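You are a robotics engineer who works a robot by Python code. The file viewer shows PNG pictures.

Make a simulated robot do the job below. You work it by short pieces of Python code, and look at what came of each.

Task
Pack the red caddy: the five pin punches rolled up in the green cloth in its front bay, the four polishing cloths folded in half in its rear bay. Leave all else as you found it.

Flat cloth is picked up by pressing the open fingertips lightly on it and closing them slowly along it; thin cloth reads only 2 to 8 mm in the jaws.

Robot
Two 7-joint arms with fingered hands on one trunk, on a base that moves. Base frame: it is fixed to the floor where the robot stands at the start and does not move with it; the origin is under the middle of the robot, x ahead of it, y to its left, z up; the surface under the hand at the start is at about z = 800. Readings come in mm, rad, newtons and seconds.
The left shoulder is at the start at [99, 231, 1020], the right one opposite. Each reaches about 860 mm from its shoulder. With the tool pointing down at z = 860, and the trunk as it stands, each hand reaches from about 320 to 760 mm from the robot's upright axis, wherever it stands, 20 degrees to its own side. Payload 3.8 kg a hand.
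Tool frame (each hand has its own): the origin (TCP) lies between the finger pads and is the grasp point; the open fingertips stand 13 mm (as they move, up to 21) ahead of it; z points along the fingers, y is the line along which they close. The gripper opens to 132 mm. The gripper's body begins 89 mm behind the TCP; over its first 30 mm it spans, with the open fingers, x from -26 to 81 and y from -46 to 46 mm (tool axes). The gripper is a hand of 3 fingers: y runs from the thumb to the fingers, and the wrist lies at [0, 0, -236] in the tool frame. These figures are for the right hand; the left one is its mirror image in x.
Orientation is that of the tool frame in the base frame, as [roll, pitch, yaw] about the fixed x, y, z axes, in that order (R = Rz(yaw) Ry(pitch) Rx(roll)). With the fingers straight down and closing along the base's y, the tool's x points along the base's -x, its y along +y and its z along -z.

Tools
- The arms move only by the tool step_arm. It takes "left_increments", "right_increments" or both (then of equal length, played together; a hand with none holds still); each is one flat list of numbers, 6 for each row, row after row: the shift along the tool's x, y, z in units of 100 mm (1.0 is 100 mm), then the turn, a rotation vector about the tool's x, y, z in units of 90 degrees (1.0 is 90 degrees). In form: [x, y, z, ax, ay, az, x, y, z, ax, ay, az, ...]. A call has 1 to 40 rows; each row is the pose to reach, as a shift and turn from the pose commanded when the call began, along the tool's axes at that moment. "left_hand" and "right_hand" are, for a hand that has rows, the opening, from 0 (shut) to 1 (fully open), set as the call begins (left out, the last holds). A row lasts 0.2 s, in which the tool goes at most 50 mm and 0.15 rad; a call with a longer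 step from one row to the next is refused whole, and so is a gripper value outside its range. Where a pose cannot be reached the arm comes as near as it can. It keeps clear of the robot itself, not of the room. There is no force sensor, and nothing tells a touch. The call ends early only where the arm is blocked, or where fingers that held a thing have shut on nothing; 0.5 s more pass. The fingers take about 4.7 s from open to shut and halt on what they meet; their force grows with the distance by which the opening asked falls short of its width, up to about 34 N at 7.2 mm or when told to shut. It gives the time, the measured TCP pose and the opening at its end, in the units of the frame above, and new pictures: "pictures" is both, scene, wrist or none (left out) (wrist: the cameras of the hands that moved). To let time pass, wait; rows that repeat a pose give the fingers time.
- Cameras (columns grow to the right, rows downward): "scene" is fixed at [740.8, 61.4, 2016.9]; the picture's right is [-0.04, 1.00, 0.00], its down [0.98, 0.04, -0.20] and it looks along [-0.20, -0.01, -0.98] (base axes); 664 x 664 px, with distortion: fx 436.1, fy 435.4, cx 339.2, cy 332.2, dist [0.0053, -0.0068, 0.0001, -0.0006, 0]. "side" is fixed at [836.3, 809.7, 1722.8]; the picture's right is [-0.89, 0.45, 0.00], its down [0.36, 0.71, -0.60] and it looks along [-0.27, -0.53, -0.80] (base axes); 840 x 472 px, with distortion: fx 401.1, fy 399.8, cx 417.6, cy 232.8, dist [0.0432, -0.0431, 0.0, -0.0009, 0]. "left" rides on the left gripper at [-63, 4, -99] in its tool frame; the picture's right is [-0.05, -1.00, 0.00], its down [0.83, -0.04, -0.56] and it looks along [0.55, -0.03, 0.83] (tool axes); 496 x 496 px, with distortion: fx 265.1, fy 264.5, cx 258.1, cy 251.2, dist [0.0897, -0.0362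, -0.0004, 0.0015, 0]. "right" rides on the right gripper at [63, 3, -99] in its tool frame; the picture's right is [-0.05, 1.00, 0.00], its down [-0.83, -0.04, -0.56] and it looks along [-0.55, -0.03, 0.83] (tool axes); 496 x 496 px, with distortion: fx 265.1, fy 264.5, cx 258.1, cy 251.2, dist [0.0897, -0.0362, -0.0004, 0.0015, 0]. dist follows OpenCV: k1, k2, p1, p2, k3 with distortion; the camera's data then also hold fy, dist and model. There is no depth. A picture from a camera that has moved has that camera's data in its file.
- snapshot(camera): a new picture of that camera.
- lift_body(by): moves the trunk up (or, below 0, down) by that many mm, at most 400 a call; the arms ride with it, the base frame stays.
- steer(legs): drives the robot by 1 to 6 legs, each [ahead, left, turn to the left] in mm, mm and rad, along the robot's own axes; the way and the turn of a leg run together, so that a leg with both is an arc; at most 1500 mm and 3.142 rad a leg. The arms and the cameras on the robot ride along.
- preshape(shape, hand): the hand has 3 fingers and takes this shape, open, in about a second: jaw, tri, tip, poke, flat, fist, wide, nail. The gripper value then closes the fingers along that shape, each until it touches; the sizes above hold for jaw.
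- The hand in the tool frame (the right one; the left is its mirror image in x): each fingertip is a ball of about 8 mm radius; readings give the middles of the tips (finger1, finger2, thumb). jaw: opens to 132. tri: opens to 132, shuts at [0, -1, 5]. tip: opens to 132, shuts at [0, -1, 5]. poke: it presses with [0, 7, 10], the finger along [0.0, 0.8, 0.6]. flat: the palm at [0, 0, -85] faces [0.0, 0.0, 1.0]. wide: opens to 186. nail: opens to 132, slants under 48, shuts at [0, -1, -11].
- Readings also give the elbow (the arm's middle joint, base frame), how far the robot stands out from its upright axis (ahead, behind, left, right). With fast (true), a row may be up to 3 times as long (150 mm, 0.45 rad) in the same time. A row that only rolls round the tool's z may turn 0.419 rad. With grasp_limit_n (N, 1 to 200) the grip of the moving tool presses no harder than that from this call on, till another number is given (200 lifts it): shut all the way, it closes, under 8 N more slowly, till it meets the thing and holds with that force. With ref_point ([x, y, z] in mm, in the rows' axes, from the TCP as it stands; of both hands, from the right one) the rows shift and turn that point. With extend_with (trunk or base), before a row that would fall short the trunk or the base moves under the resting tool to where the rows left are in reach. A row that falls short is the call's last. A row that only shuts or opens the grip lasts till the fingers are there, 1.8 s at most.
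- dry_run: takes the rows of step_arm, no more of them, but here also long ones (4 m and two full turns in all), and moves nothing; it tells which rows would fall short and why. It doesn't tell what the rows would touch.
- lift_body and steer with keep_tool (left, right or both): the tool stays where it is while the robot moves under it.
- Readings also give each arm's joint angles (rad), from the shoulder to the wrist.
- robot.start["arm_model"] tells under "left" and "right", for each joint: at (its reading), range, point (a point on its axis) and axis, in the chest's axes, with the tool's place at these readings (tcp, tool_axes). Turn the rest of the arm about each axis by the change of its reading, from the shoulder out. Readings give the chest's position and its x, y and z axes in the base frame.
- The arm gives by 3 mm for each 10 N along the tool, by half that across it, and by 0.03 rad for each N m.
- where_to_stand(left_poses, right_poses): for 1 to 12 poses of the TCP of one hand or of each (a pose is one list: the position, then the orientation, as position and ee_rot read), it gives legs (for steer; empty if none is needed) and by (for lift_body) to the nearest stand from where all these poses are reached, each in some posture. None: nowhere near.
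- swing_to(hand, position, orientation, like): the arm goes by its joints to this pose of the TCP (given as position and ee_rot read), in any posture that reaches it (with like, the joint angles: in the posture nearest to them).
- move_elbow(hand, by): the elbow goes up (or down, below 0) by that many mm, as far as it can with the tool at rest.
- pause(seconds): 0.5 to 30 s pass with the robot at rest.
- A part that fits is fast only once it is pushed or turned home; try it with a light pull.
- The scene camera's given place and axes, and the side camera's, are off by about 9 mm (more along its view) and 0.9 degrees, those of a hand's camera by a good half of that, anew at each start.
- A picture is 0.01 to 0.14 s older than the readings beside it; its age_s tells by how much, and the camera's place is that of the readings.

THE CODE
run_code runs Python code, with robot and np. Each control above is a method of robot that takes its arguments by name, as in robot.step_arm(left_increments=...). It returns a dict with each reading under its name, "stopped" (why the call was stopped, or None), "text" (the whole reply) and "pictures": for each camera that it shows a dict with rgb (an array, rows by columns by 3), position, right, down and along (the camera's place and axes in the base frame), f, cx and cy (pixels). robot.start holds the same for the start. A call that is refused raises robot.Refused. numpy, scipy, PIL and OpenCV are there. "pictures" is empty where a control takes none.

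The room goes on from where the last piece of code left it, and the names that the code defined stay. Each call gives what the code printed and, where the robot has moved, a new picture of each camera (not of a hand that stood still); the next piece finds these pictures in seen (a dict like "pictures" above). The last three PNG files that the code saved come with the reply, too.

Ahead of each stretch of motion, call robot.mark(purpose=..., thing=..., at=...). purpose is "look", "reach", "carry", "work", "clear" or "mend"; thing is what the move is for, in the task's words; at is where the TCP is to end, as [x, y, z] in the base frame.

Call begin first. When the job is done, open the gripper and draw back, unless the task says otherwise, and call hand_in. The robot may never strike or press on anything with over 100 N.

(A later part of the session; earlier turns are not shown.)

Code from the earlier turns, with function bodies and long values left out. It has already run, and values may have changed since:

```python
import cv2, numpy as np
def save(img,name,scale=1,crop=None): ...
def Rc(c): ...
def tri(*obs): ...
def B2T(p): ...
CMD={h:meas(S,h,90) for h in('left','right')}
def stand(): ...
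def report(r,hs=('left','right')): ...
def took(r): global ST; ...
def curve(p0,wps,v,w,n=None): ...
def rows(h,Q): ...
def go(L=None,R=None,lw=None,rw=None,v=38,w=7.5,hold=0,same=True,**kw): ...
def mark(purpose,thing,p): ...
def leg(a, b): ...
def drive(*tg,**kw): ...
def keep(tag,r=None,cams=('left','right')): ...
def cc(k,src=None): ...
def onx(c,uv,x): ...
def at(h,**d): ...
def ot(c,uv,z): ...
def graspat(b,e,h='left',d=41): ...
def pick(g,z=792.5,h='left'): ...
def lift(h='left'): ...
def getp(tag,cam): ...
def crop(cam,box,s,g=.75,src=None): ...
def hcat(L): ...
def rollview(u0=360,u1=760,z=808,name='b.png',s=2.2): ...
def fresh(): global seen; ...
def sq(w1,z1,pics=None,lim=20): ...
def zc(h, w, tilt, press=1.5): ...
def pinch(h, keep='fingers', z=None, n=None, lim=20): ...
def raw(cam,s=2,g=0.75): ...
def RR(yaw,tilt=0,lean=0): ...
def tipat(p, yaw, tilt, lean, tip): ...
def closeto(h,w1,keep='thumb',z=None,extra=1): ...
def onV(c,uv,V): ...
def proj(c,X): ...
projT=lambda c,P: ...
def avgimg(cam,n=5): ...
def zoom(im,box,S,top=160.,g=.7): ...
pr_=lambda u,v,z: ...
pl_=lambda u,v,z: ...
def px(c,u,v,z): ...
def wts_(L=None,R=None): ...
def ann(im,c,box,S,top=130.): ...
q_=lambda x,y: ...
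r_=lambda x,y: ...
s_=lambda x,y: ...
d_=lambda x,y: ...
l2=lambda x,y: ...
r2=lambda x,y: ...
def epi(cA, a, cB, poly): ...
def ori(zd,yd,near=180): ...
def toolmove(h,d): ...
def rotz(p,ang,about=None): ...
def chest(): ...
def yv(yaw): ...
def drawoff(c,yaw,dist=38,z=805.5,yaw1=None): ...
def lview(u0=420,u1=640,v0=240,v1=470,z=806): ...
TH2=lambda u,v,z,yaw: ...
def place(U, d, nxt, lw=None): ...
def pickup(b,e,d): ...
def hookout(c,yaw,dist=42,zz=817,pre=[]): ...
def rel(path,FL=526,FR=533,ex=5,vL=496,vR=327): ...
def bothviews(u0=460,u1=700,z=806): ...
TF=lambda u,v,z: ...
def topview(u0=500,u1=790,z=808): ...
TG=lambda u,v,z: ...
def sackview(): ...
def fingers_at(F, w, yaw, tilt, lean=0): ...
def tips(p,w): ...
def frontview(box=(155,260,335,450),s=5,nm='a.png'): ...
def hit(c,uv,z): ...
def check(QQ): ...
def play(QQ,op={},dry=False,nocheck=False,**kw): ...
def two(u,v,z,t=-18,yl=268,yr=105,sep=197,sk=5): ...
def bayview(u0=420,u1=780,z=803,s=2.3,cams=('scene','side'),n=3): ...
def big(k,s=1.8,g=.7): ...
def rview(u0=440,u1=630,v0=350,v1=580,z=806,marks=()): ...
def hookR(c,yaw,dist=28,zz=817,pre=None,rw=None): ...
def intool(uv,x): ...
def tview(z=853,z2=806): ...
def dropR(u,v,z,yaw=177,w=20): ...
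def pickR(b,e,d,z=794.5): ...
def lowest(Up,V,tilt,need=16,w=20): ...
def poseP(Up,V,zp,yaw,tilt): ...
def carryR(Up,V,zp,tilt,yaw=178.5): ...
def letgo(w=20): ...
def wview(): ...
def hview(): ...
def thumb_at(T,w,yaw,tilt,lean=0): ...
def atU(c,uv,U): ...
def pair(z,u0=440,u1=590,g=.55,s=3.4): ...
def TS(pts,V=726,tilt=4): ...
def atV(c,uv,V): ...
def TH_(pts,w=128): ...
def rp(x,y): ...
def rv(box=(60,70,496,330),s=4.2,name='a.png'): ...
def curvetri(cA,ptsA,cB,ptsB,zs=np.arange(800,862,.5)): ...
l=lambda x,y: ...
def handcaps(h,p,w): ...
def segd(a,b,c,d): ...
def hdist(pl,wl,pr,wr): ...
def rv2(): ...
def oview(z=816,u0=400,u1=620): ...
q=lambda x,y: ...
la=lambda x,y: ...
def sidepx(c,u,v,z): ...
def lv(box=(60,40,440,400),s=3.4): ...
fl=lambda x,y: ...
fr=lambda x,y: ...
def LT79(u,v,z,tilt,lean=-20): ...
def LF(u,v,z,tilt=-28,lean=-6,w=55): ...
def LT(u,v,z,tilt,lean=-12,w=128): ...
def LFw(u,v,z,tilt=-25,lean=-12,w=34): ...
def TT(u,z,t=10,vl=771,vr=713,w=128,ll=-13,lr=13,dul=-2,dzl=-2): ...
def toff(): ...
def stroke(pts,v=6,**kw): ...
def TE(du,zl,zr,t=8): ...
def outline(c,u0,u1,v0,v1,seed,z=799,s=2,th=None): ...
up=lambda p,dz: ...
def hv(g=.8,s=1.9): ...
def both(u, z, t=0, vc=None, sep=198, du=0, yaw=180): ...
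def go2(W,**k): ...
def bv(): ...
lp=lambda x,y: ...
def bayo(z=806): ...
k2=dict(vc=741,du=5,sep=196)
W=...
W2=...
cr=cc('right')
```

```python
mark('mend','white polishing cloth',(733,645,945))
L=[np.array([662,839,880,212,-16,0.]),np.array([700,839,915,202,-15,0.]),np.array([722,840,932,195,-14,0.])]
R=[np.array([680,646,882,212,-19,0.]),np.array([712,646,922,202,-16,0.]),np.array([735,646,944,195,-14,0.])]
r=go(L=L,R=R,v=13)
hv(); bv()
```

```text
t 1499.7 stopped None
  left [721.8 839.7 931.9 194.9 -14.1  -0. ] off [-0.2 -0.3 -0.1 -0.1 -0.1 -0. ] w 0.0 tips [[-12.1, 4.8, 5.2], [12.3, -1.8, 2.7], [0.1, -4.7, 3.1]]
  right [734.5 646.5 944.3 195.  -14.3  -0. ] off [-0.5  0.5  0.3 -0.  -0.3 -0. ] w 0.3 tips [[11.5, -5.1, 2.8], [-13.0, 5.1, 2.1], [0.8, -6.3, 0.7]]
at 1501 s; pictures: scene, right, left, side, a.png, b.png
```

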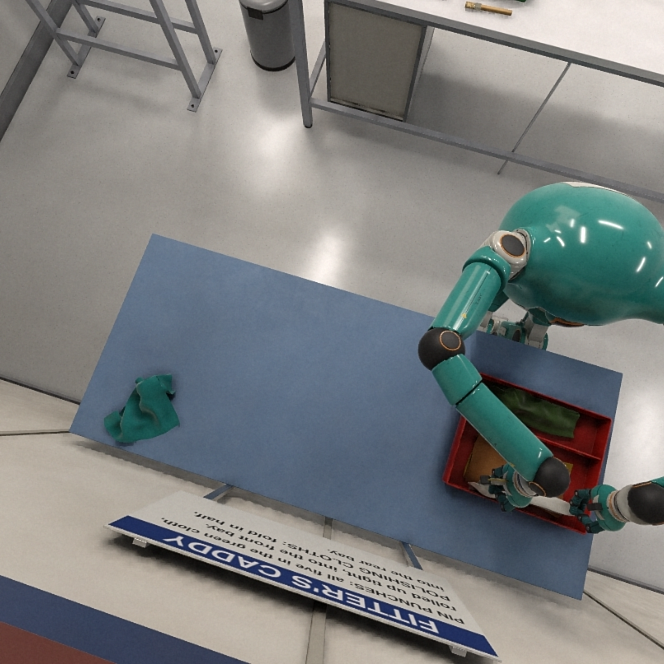

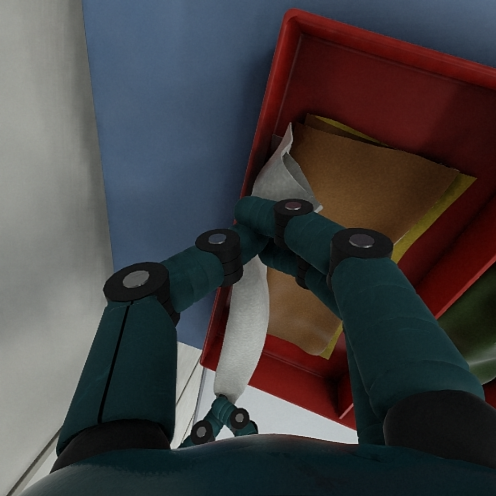

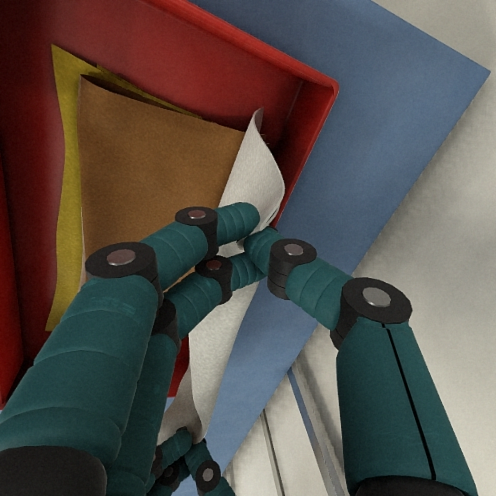

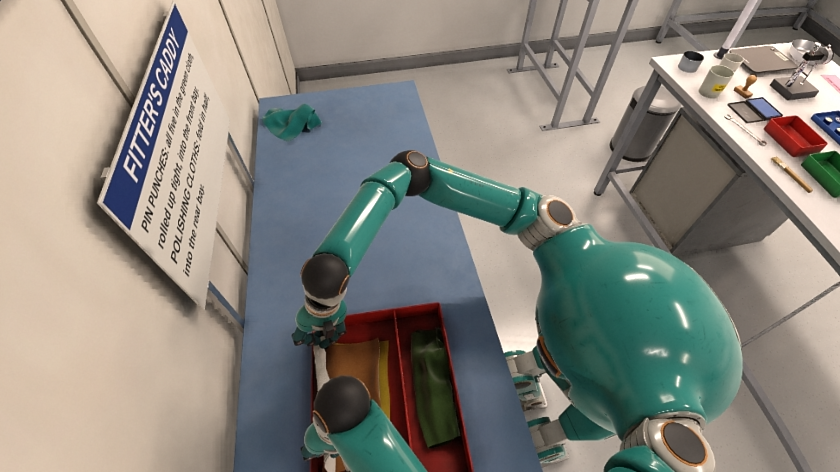

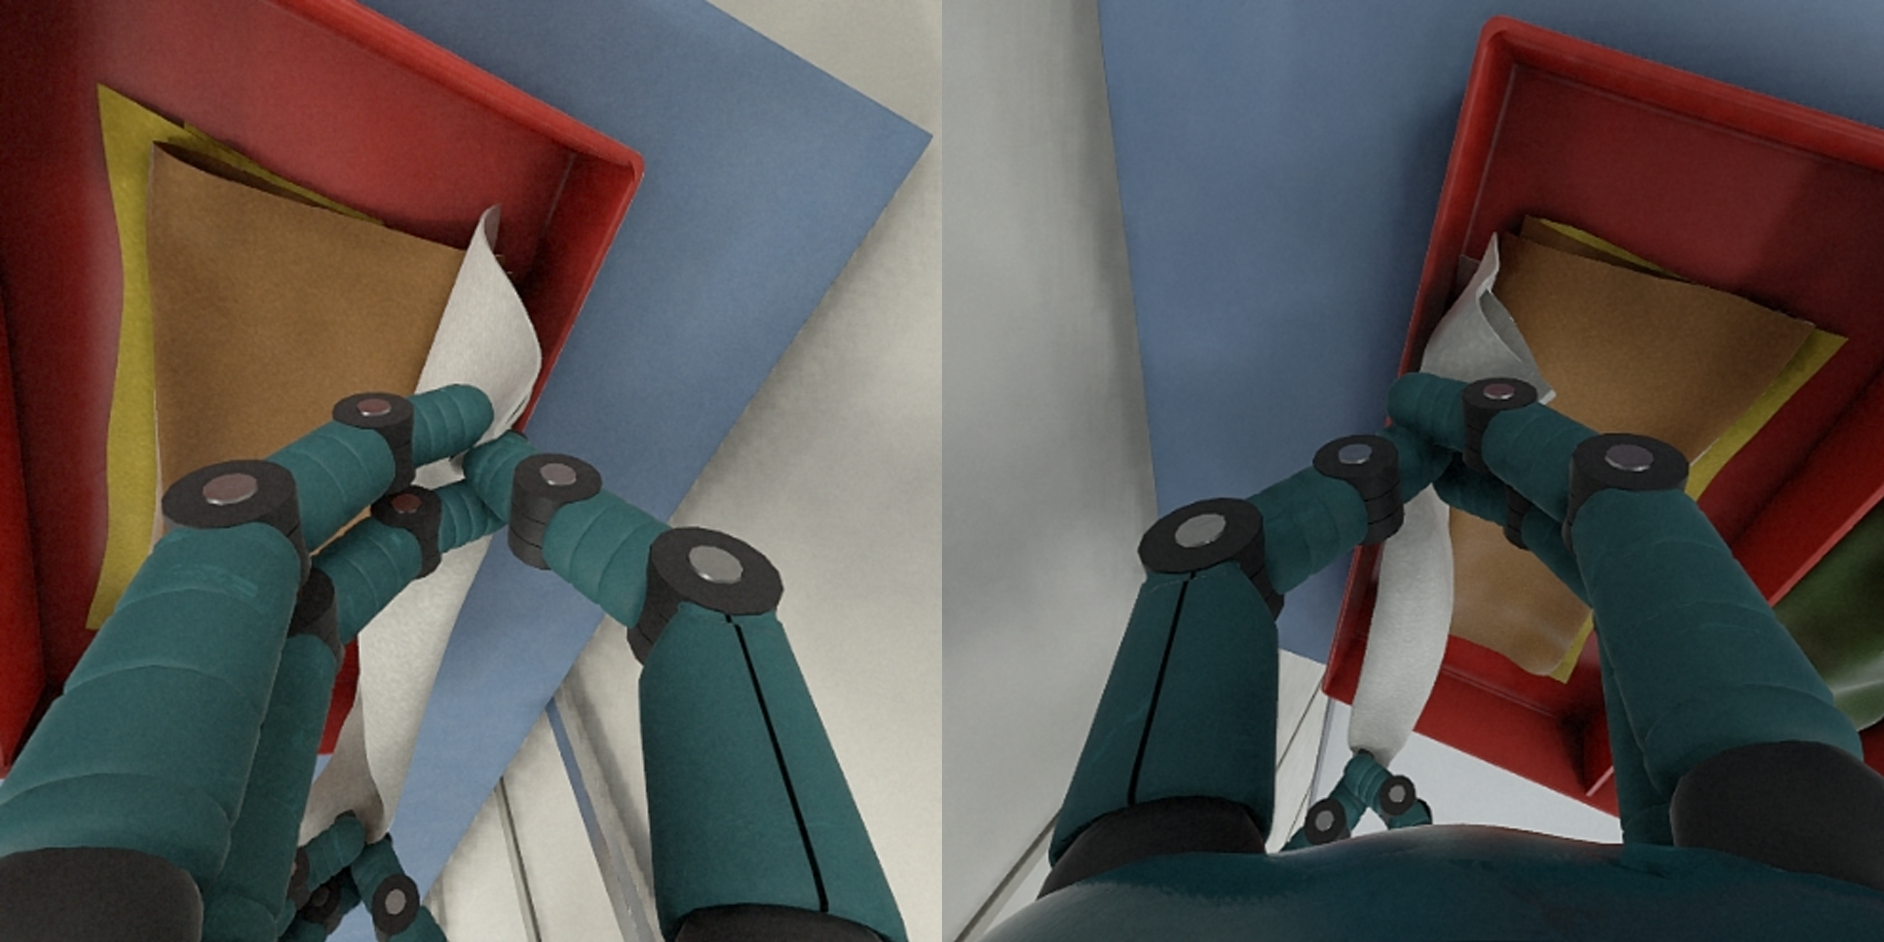

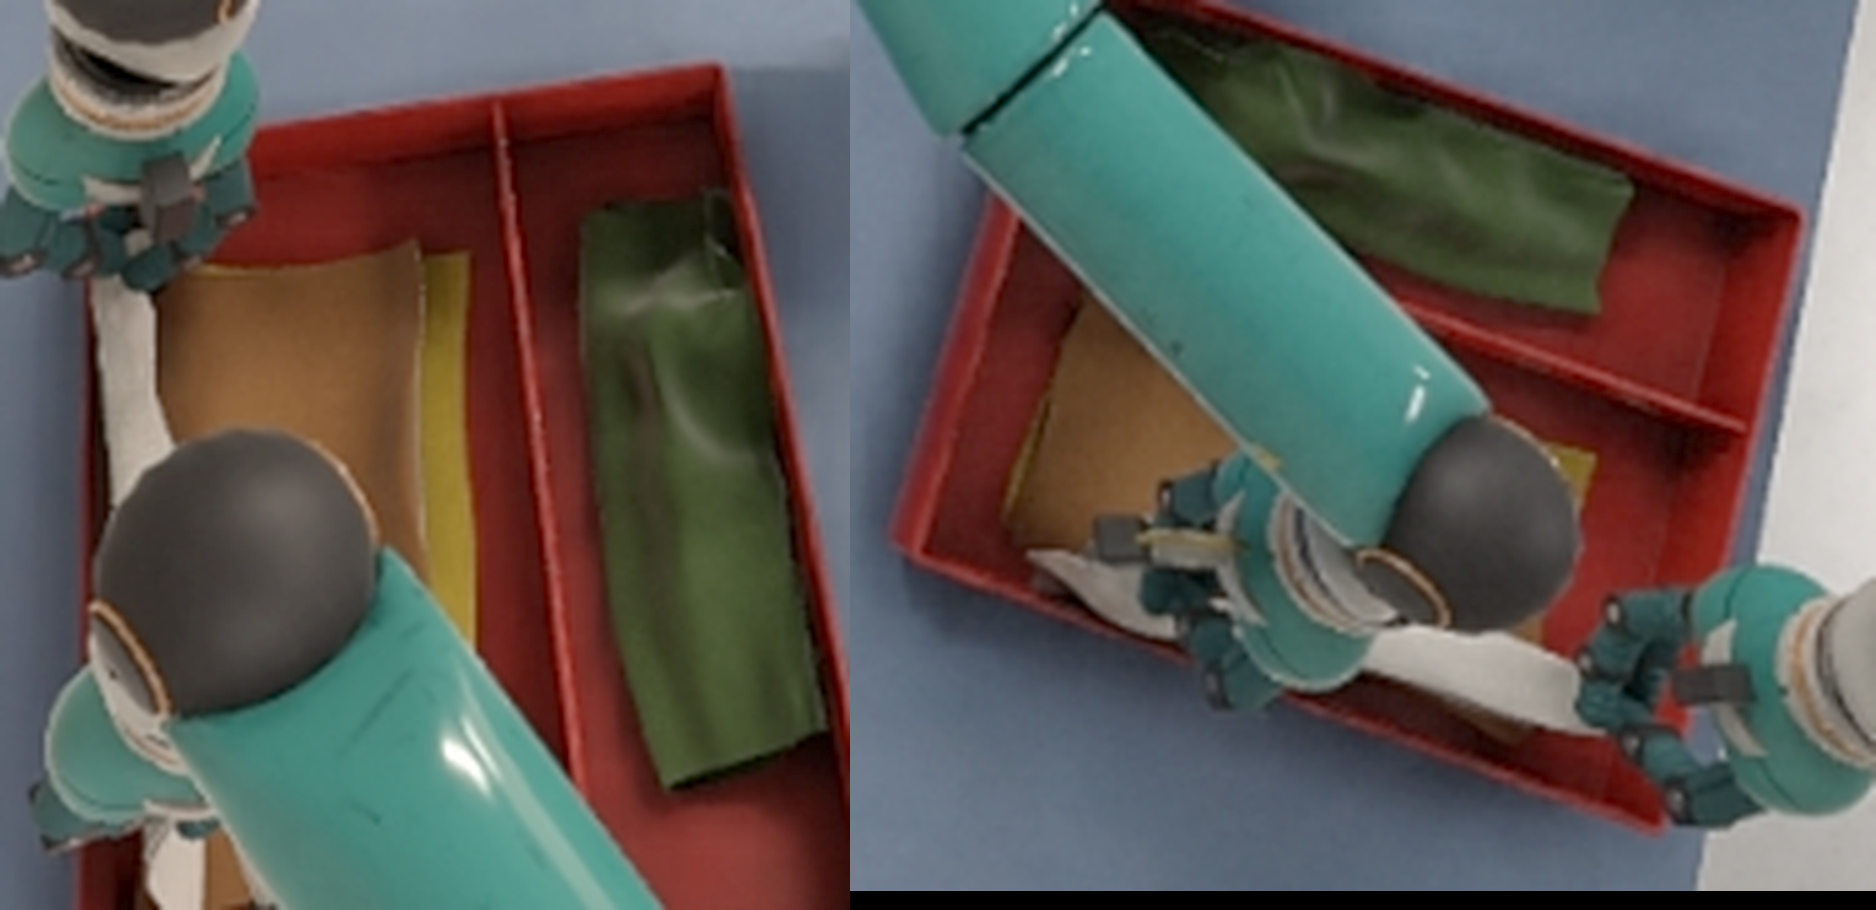

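```python
cr=cc('right'); cs=cc('scene'); sp=lambda x,y:(435+(x-850)/5.4,380+y/5.4)
for nm,a,b in (('top',rp(1497,233),sp(1028,552)),('bot',rp(1460,254),sp(1031,588)),('brown top',rp(1503,231),sp(1015,545))):
    X,res=tri((cr,a),(cs,b)); print(nm,B2T(X).round(1),res,[ot(cr,a,z) for z in (810,825,840)])
A=avgimg('scene',8).astype(np.uint8)
save(hcat([crop('right',(230,100,340,230),7,g=.7),crop('left',(215,90,310,230),6.5,g=.7),crop('scene',(455,465,515,515),9,g=.7,src={'scene':{'rgb':A}})]),'a.png')
```

```text
top [745.4 609.1 853.2] [1.8 1.8] [array([748.5, 613.5, 810. ]), array([746.8, 611.8, 825. ]), array([745.2, 610. , 840. ])]
bot [762.9 625.6 814.7] [2.1 2.1] [array([762. , 625.1, 810. ]), array([759.5, 622.6, 825. ]), array([757. , 620.1, 840. ])]
brown top [745.8 610.7 826.8] [1.3 1.3] [array([746.2, 612.2, 810. ]), array([744.7, 610.6, 825. ]), array([743.2, 608.9, 840. ])]
at 1501 s; pictures: a.png
```

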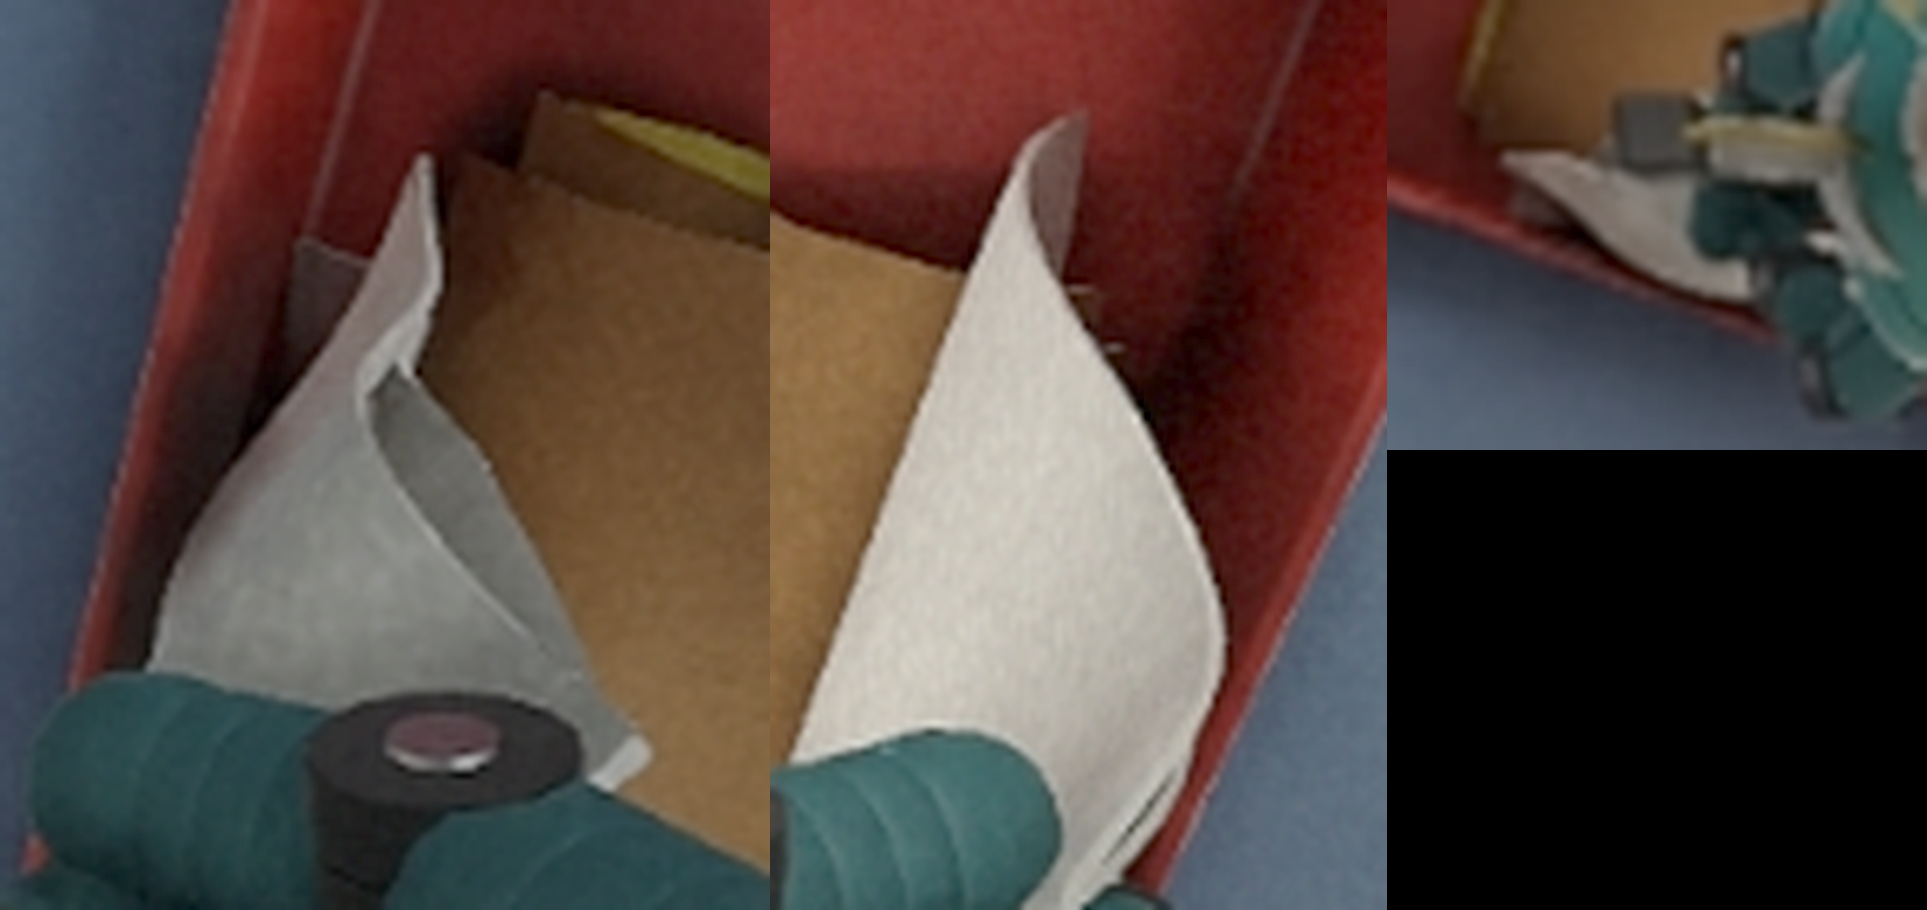

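```python
L=[at('left',u=720,z=934),at('left',u=715,z=932),at('left',u=712,z=928),at('left',u=712,z=924)]
R=[at('right',u=727,z=960),at('right',u=713,z=959),at('right',u=716,z=943),at('right',u=724,z=926)]
r=go(L=L,R=R,v=8)
hv(); bv()
A=avgimg('scene',8).astype(np.uint8)
save(hcat([crop('right',(220,90,350,230),6,g=.7),crop('left',(215,90,320,230),6,g=.7),crop('scene',(455,465,515,515),8,g=.7,src={'scene':{'rgb':A}})]),'a.png')
```

```text
t 1503.1 stopped None
  left [711.5 840.3 924.1 194.9 -14.1  -0.1] off [-0.5  0.3  0.1 -0.1 -0.1 -0.1] w 0.0 tips [[-12.1, 4.8, 5.2], [12.3, -1.8, 2.7], [0.1, -4.7, 3.1]]
  right [723.7 646.1 925.5 195.  -13.8  -0.1] off [-0.3  0.1 -0.5 -0.   0.2 -0.1] w 0.3 tips [[11.5, -5.1, 2.8], [-13.0, 5.1, 2.1], [0.8, -6.3, 0.7]]
at 1503 s; pictures: scene, right, left, side, b.png, a.png
```

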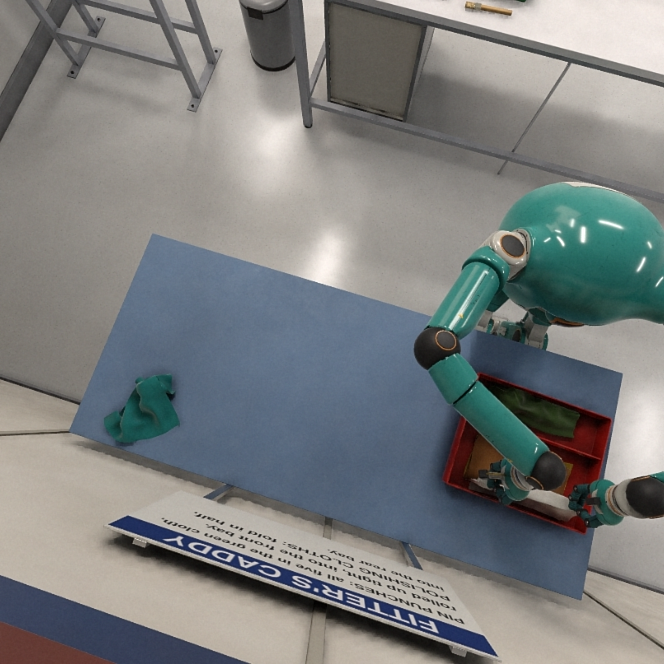

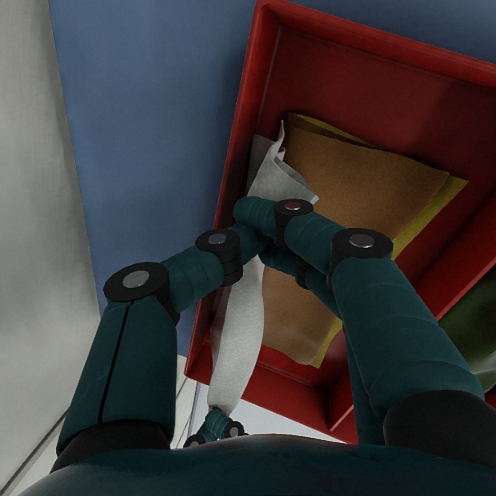

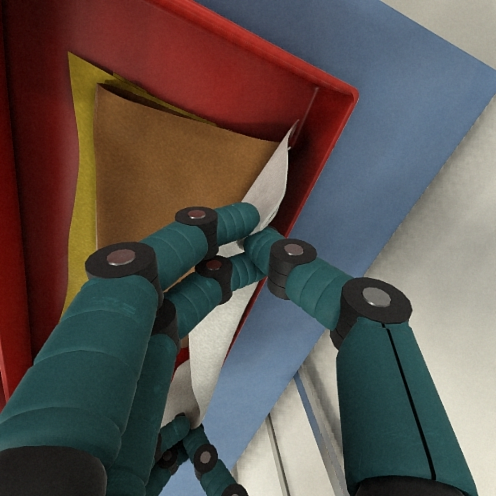

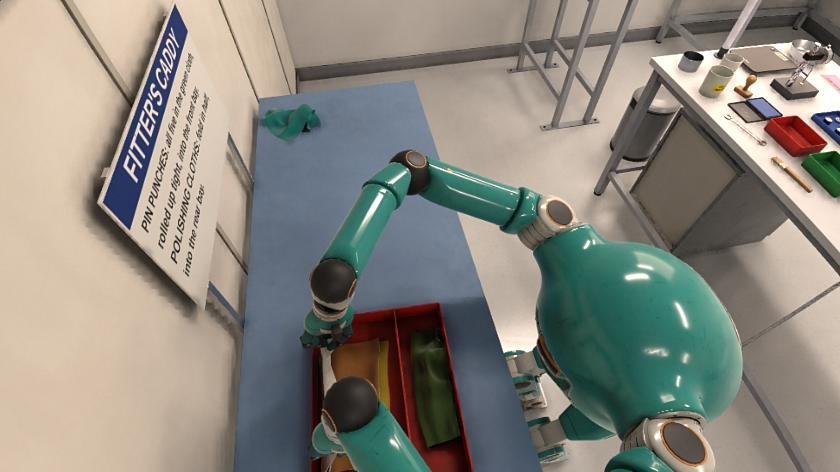

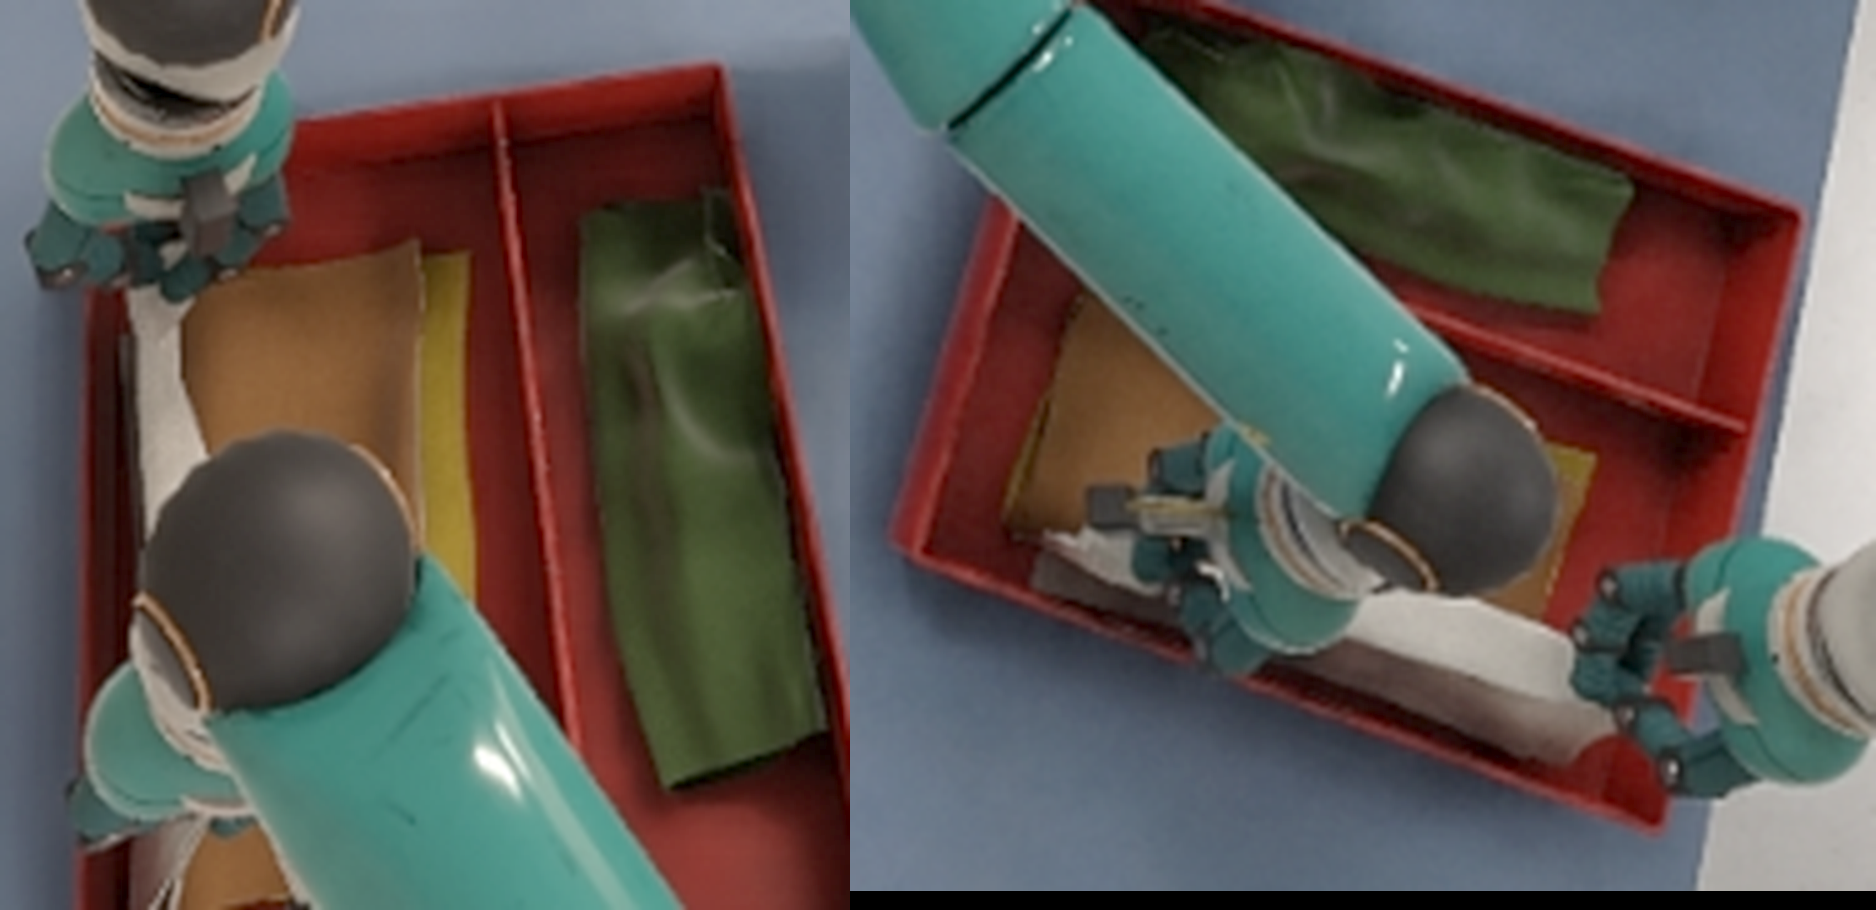

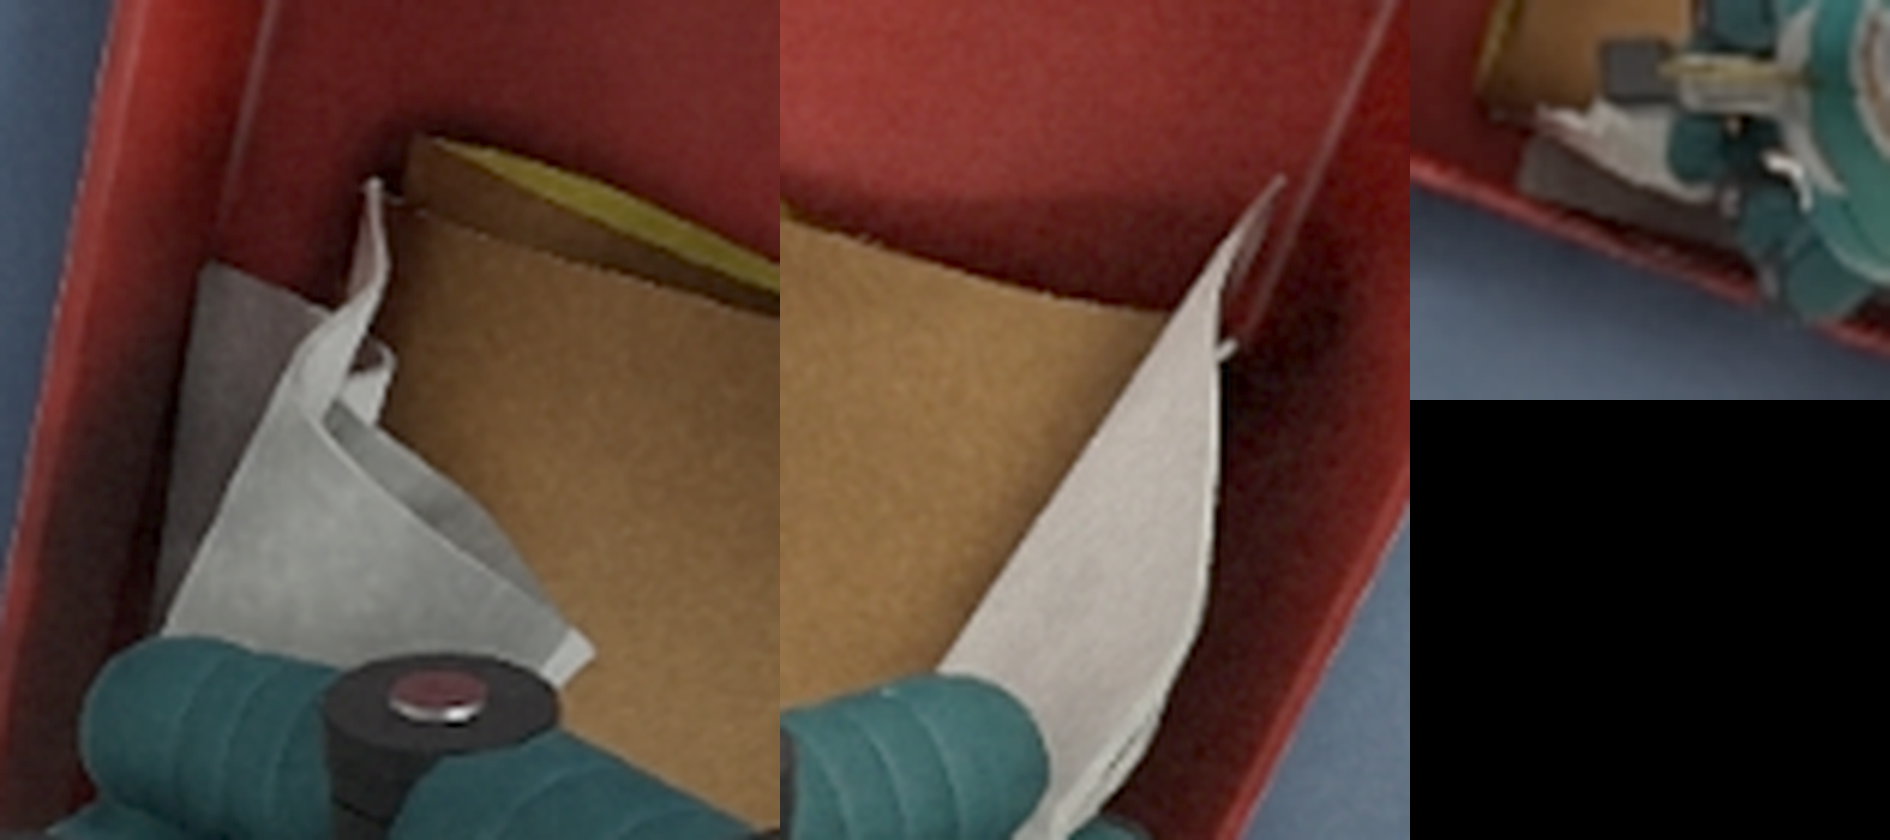

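```python
L=[at('left',u=713,z=923),at('left',u=698,z=909),at('left',u=678,z=887),at('left',u=659,z=865,tilt=-15),at('left',u=643,z=853,tilt=-16)]
R=[at('right',u=736,z=922,dv=3),at('right',u=717,z=912,dv=3),at('right',u=697,z=891,dv=2),at('right',u=679,z=868,tilt=-15,dv=1),at('right',u=664,z=853,tilt=-16)]
r=go(L=L,R=R,v=10)
hv(); bv()
```

```text
t 1506.4 stopped None
  left [642.8 840.6 852.6 195.1 -15.6  -0.1] off [-0.2  0.6 -0.4  0.1  0.4 -0.1] w 0.0 tips [[-12.1, 4.8, 5.2], [12.3, -1.8, 2.7], [-0.2, -4.1, 2.6]]
  right [663.8 645.9 853.3 195.1 -15.8  -0.1] off [-0.2 -0.1  0.3  0.1  0.2 -0.1] w 0.3 tips [[11.5, -5.1, 2.8], [-13.0, 5.1, 2.1], [0.8, -6.3, 0.7]]
at 1506 s; pictures: scene, right, left, side, a.png, b.png
```

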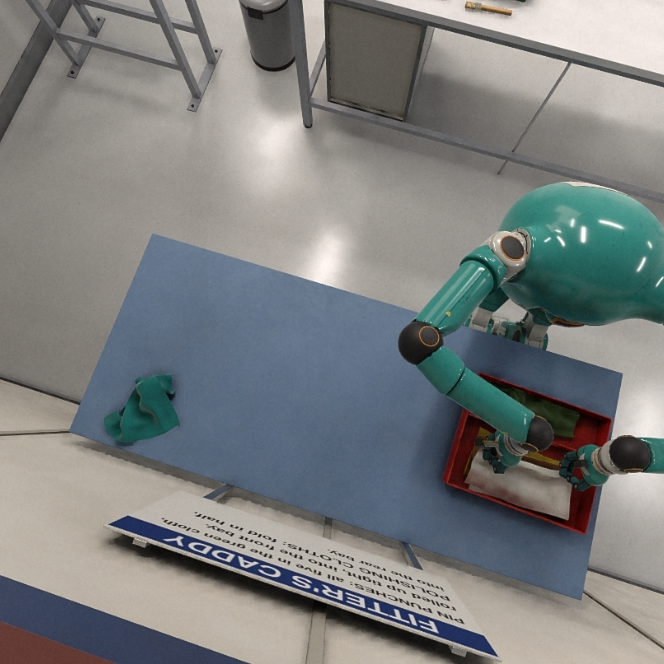

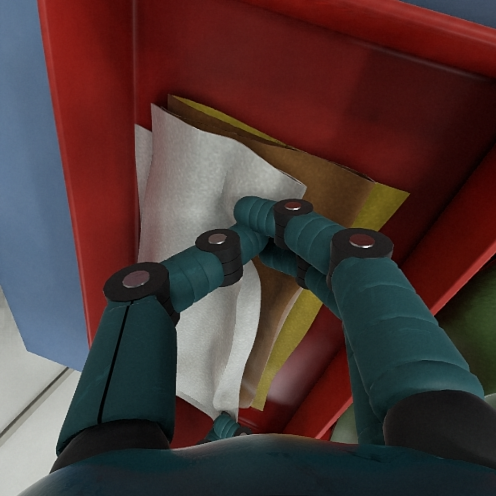

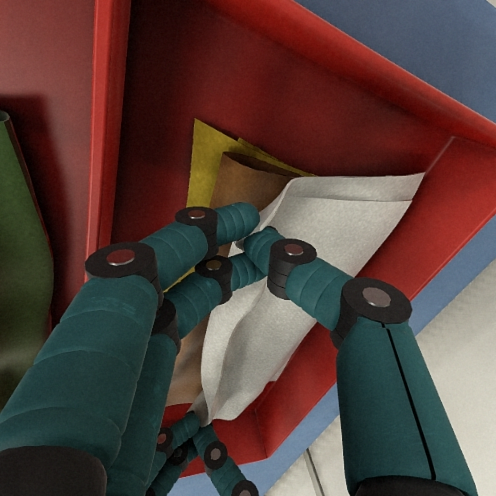

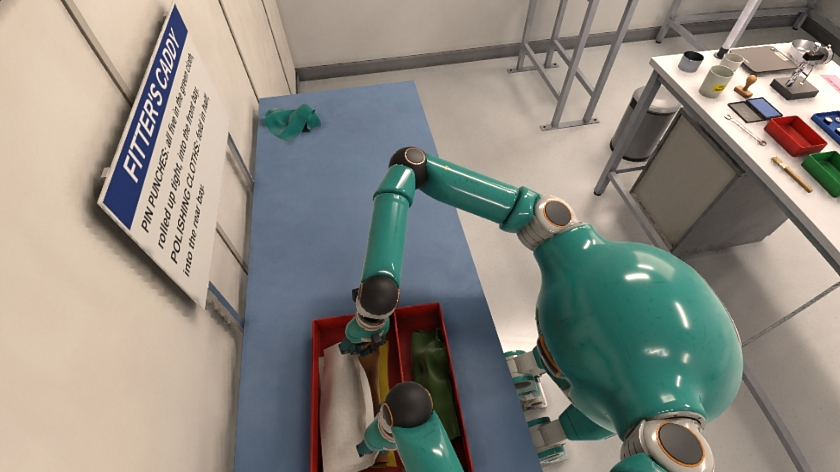

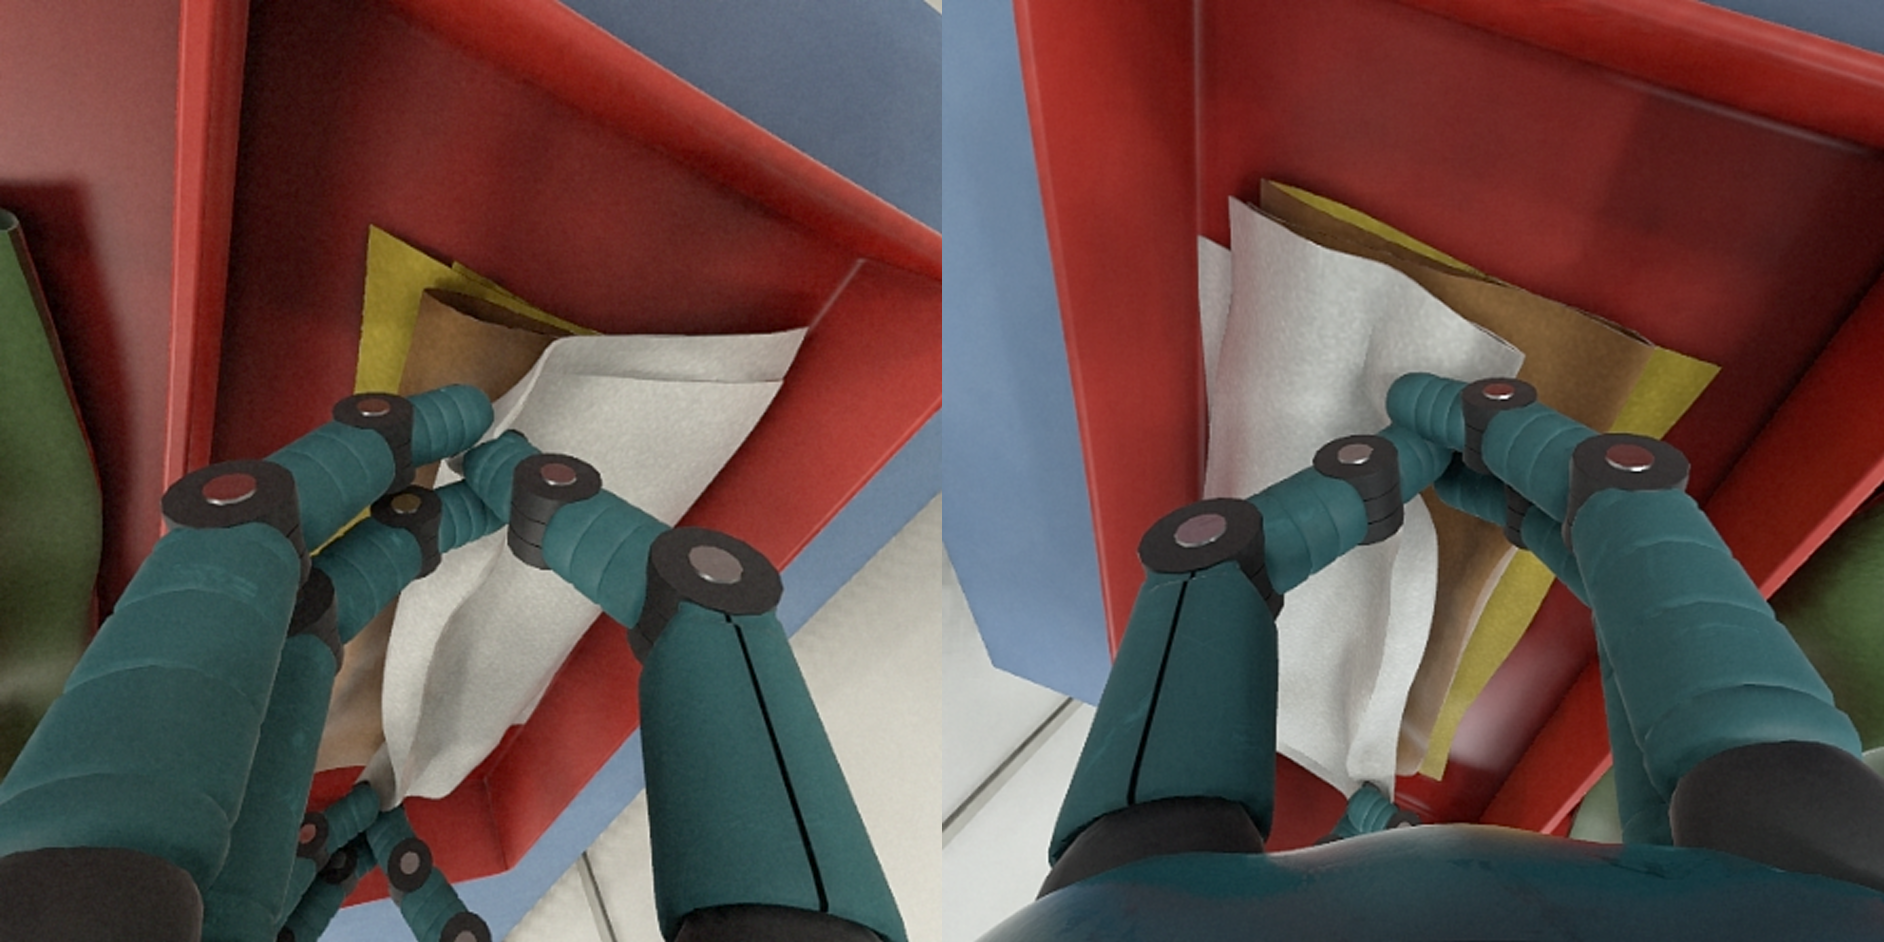

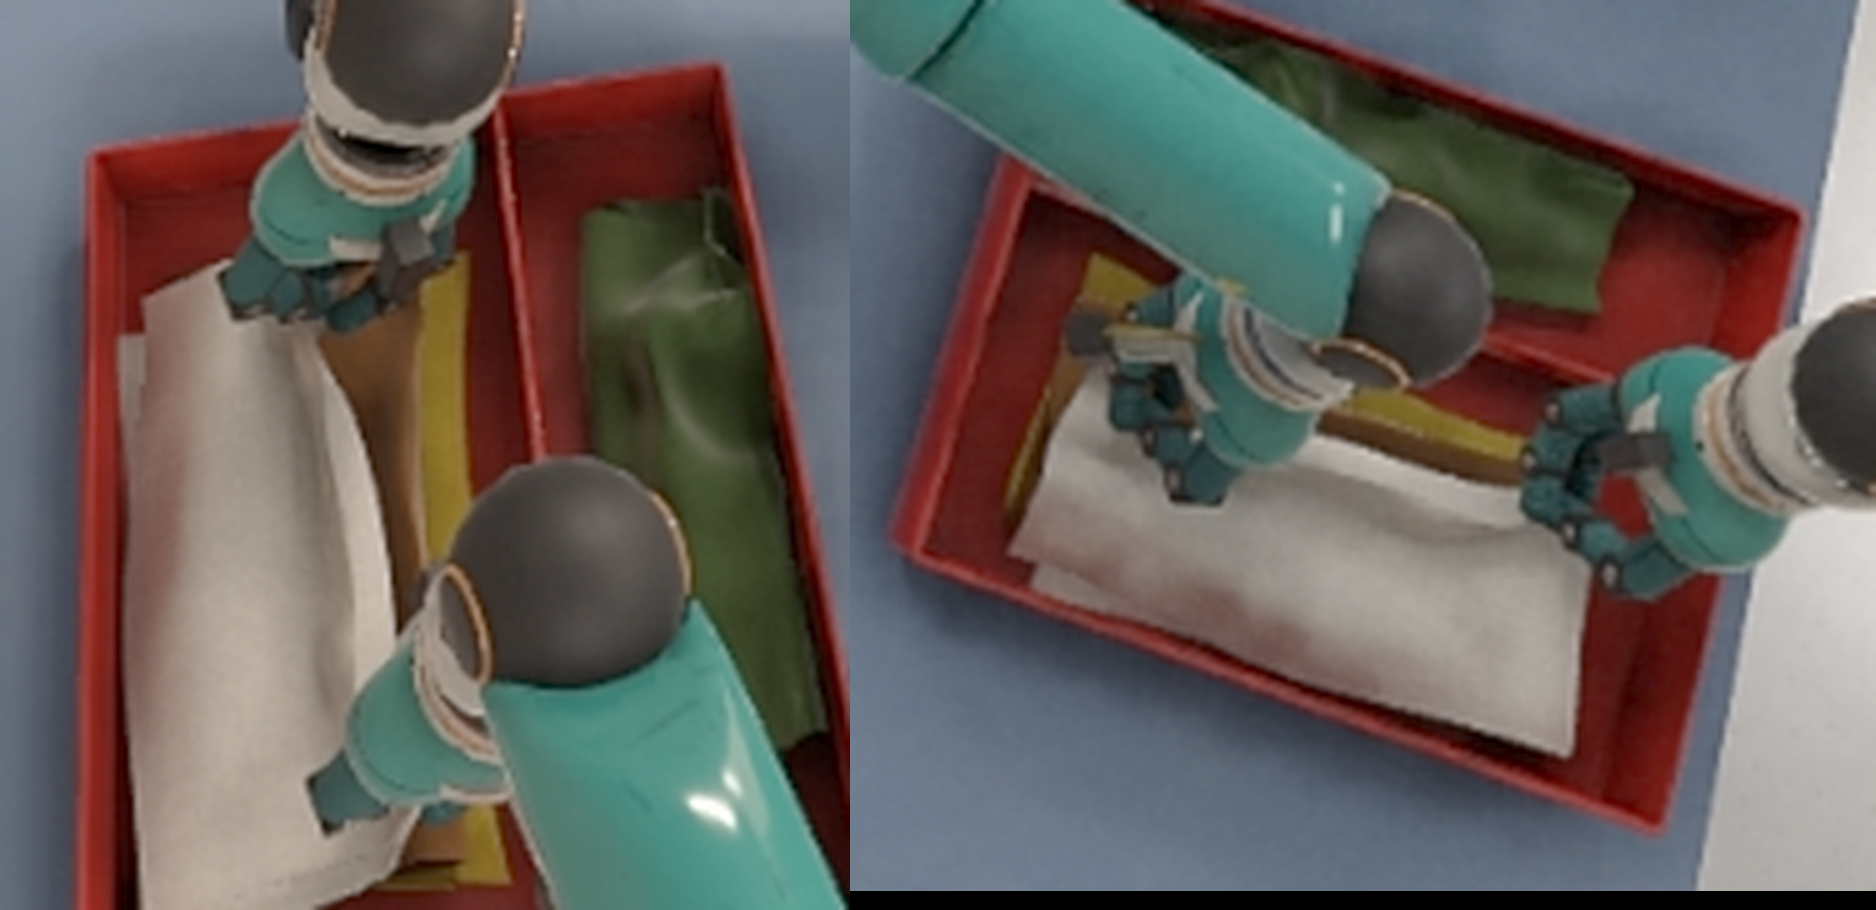

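```python
mark('clear','white polishing cloth',(600,643,940))
L1=[at('left',du=-4,z=851),at('left',du=-8,z=852)]; R1=[at('right',du=-8,z=851),at('right',du=-15,z=852)]
L2=[at('left',du=-13,z=868,tilt=-13),at('left',du=-20,z=900,tilt=-9,yaw=190),at('left',u=610,z=940,tilt=-5,yaw=180)]
R2=[at('right',du=-24,z=866,tilt=-13),at('right',du=-35,z=900,tilt=-9,yaw=190),at('right',u=610,z=940,tilt=-5,yaw=180)]
Q={'left':np.vstack([curve(CMD['left'],L1,5,5,5),curve(L1[-1],L2,16,5,9)]),'right':np.vstack([curve(CMD['right'],R1,5,5,5),curve(R1[-1],R2,16,5,9)])}
r=play(Q,{'left':24,'right':24})
hv(); bayo(822)
```

```text
t 1509.7 stopped None
  left [610.2 840.5 939.9 180.1  -5.2   0. ] off [ 0.2  0.5 -0.1  0.1 -0.2  0. ] w 24.8 tips [[-12.7, 20.4, 4.7], [12.1, 20.6, 5.0], [-0.1, -21.0, 4.7]]
  right [609.9 646.8 940.5 180.   -5.2   0.1] off [-0.1  0.8  0.5  0.  -0.2  0.1] w 22.6 tips [[11.5, 20.4, 5.1], [-11.5, 19.4, 5.6], [0.1, -20.7, 3.7]]
at 1510 s; pictures: scene, right, left, side, a.png, b.png
```

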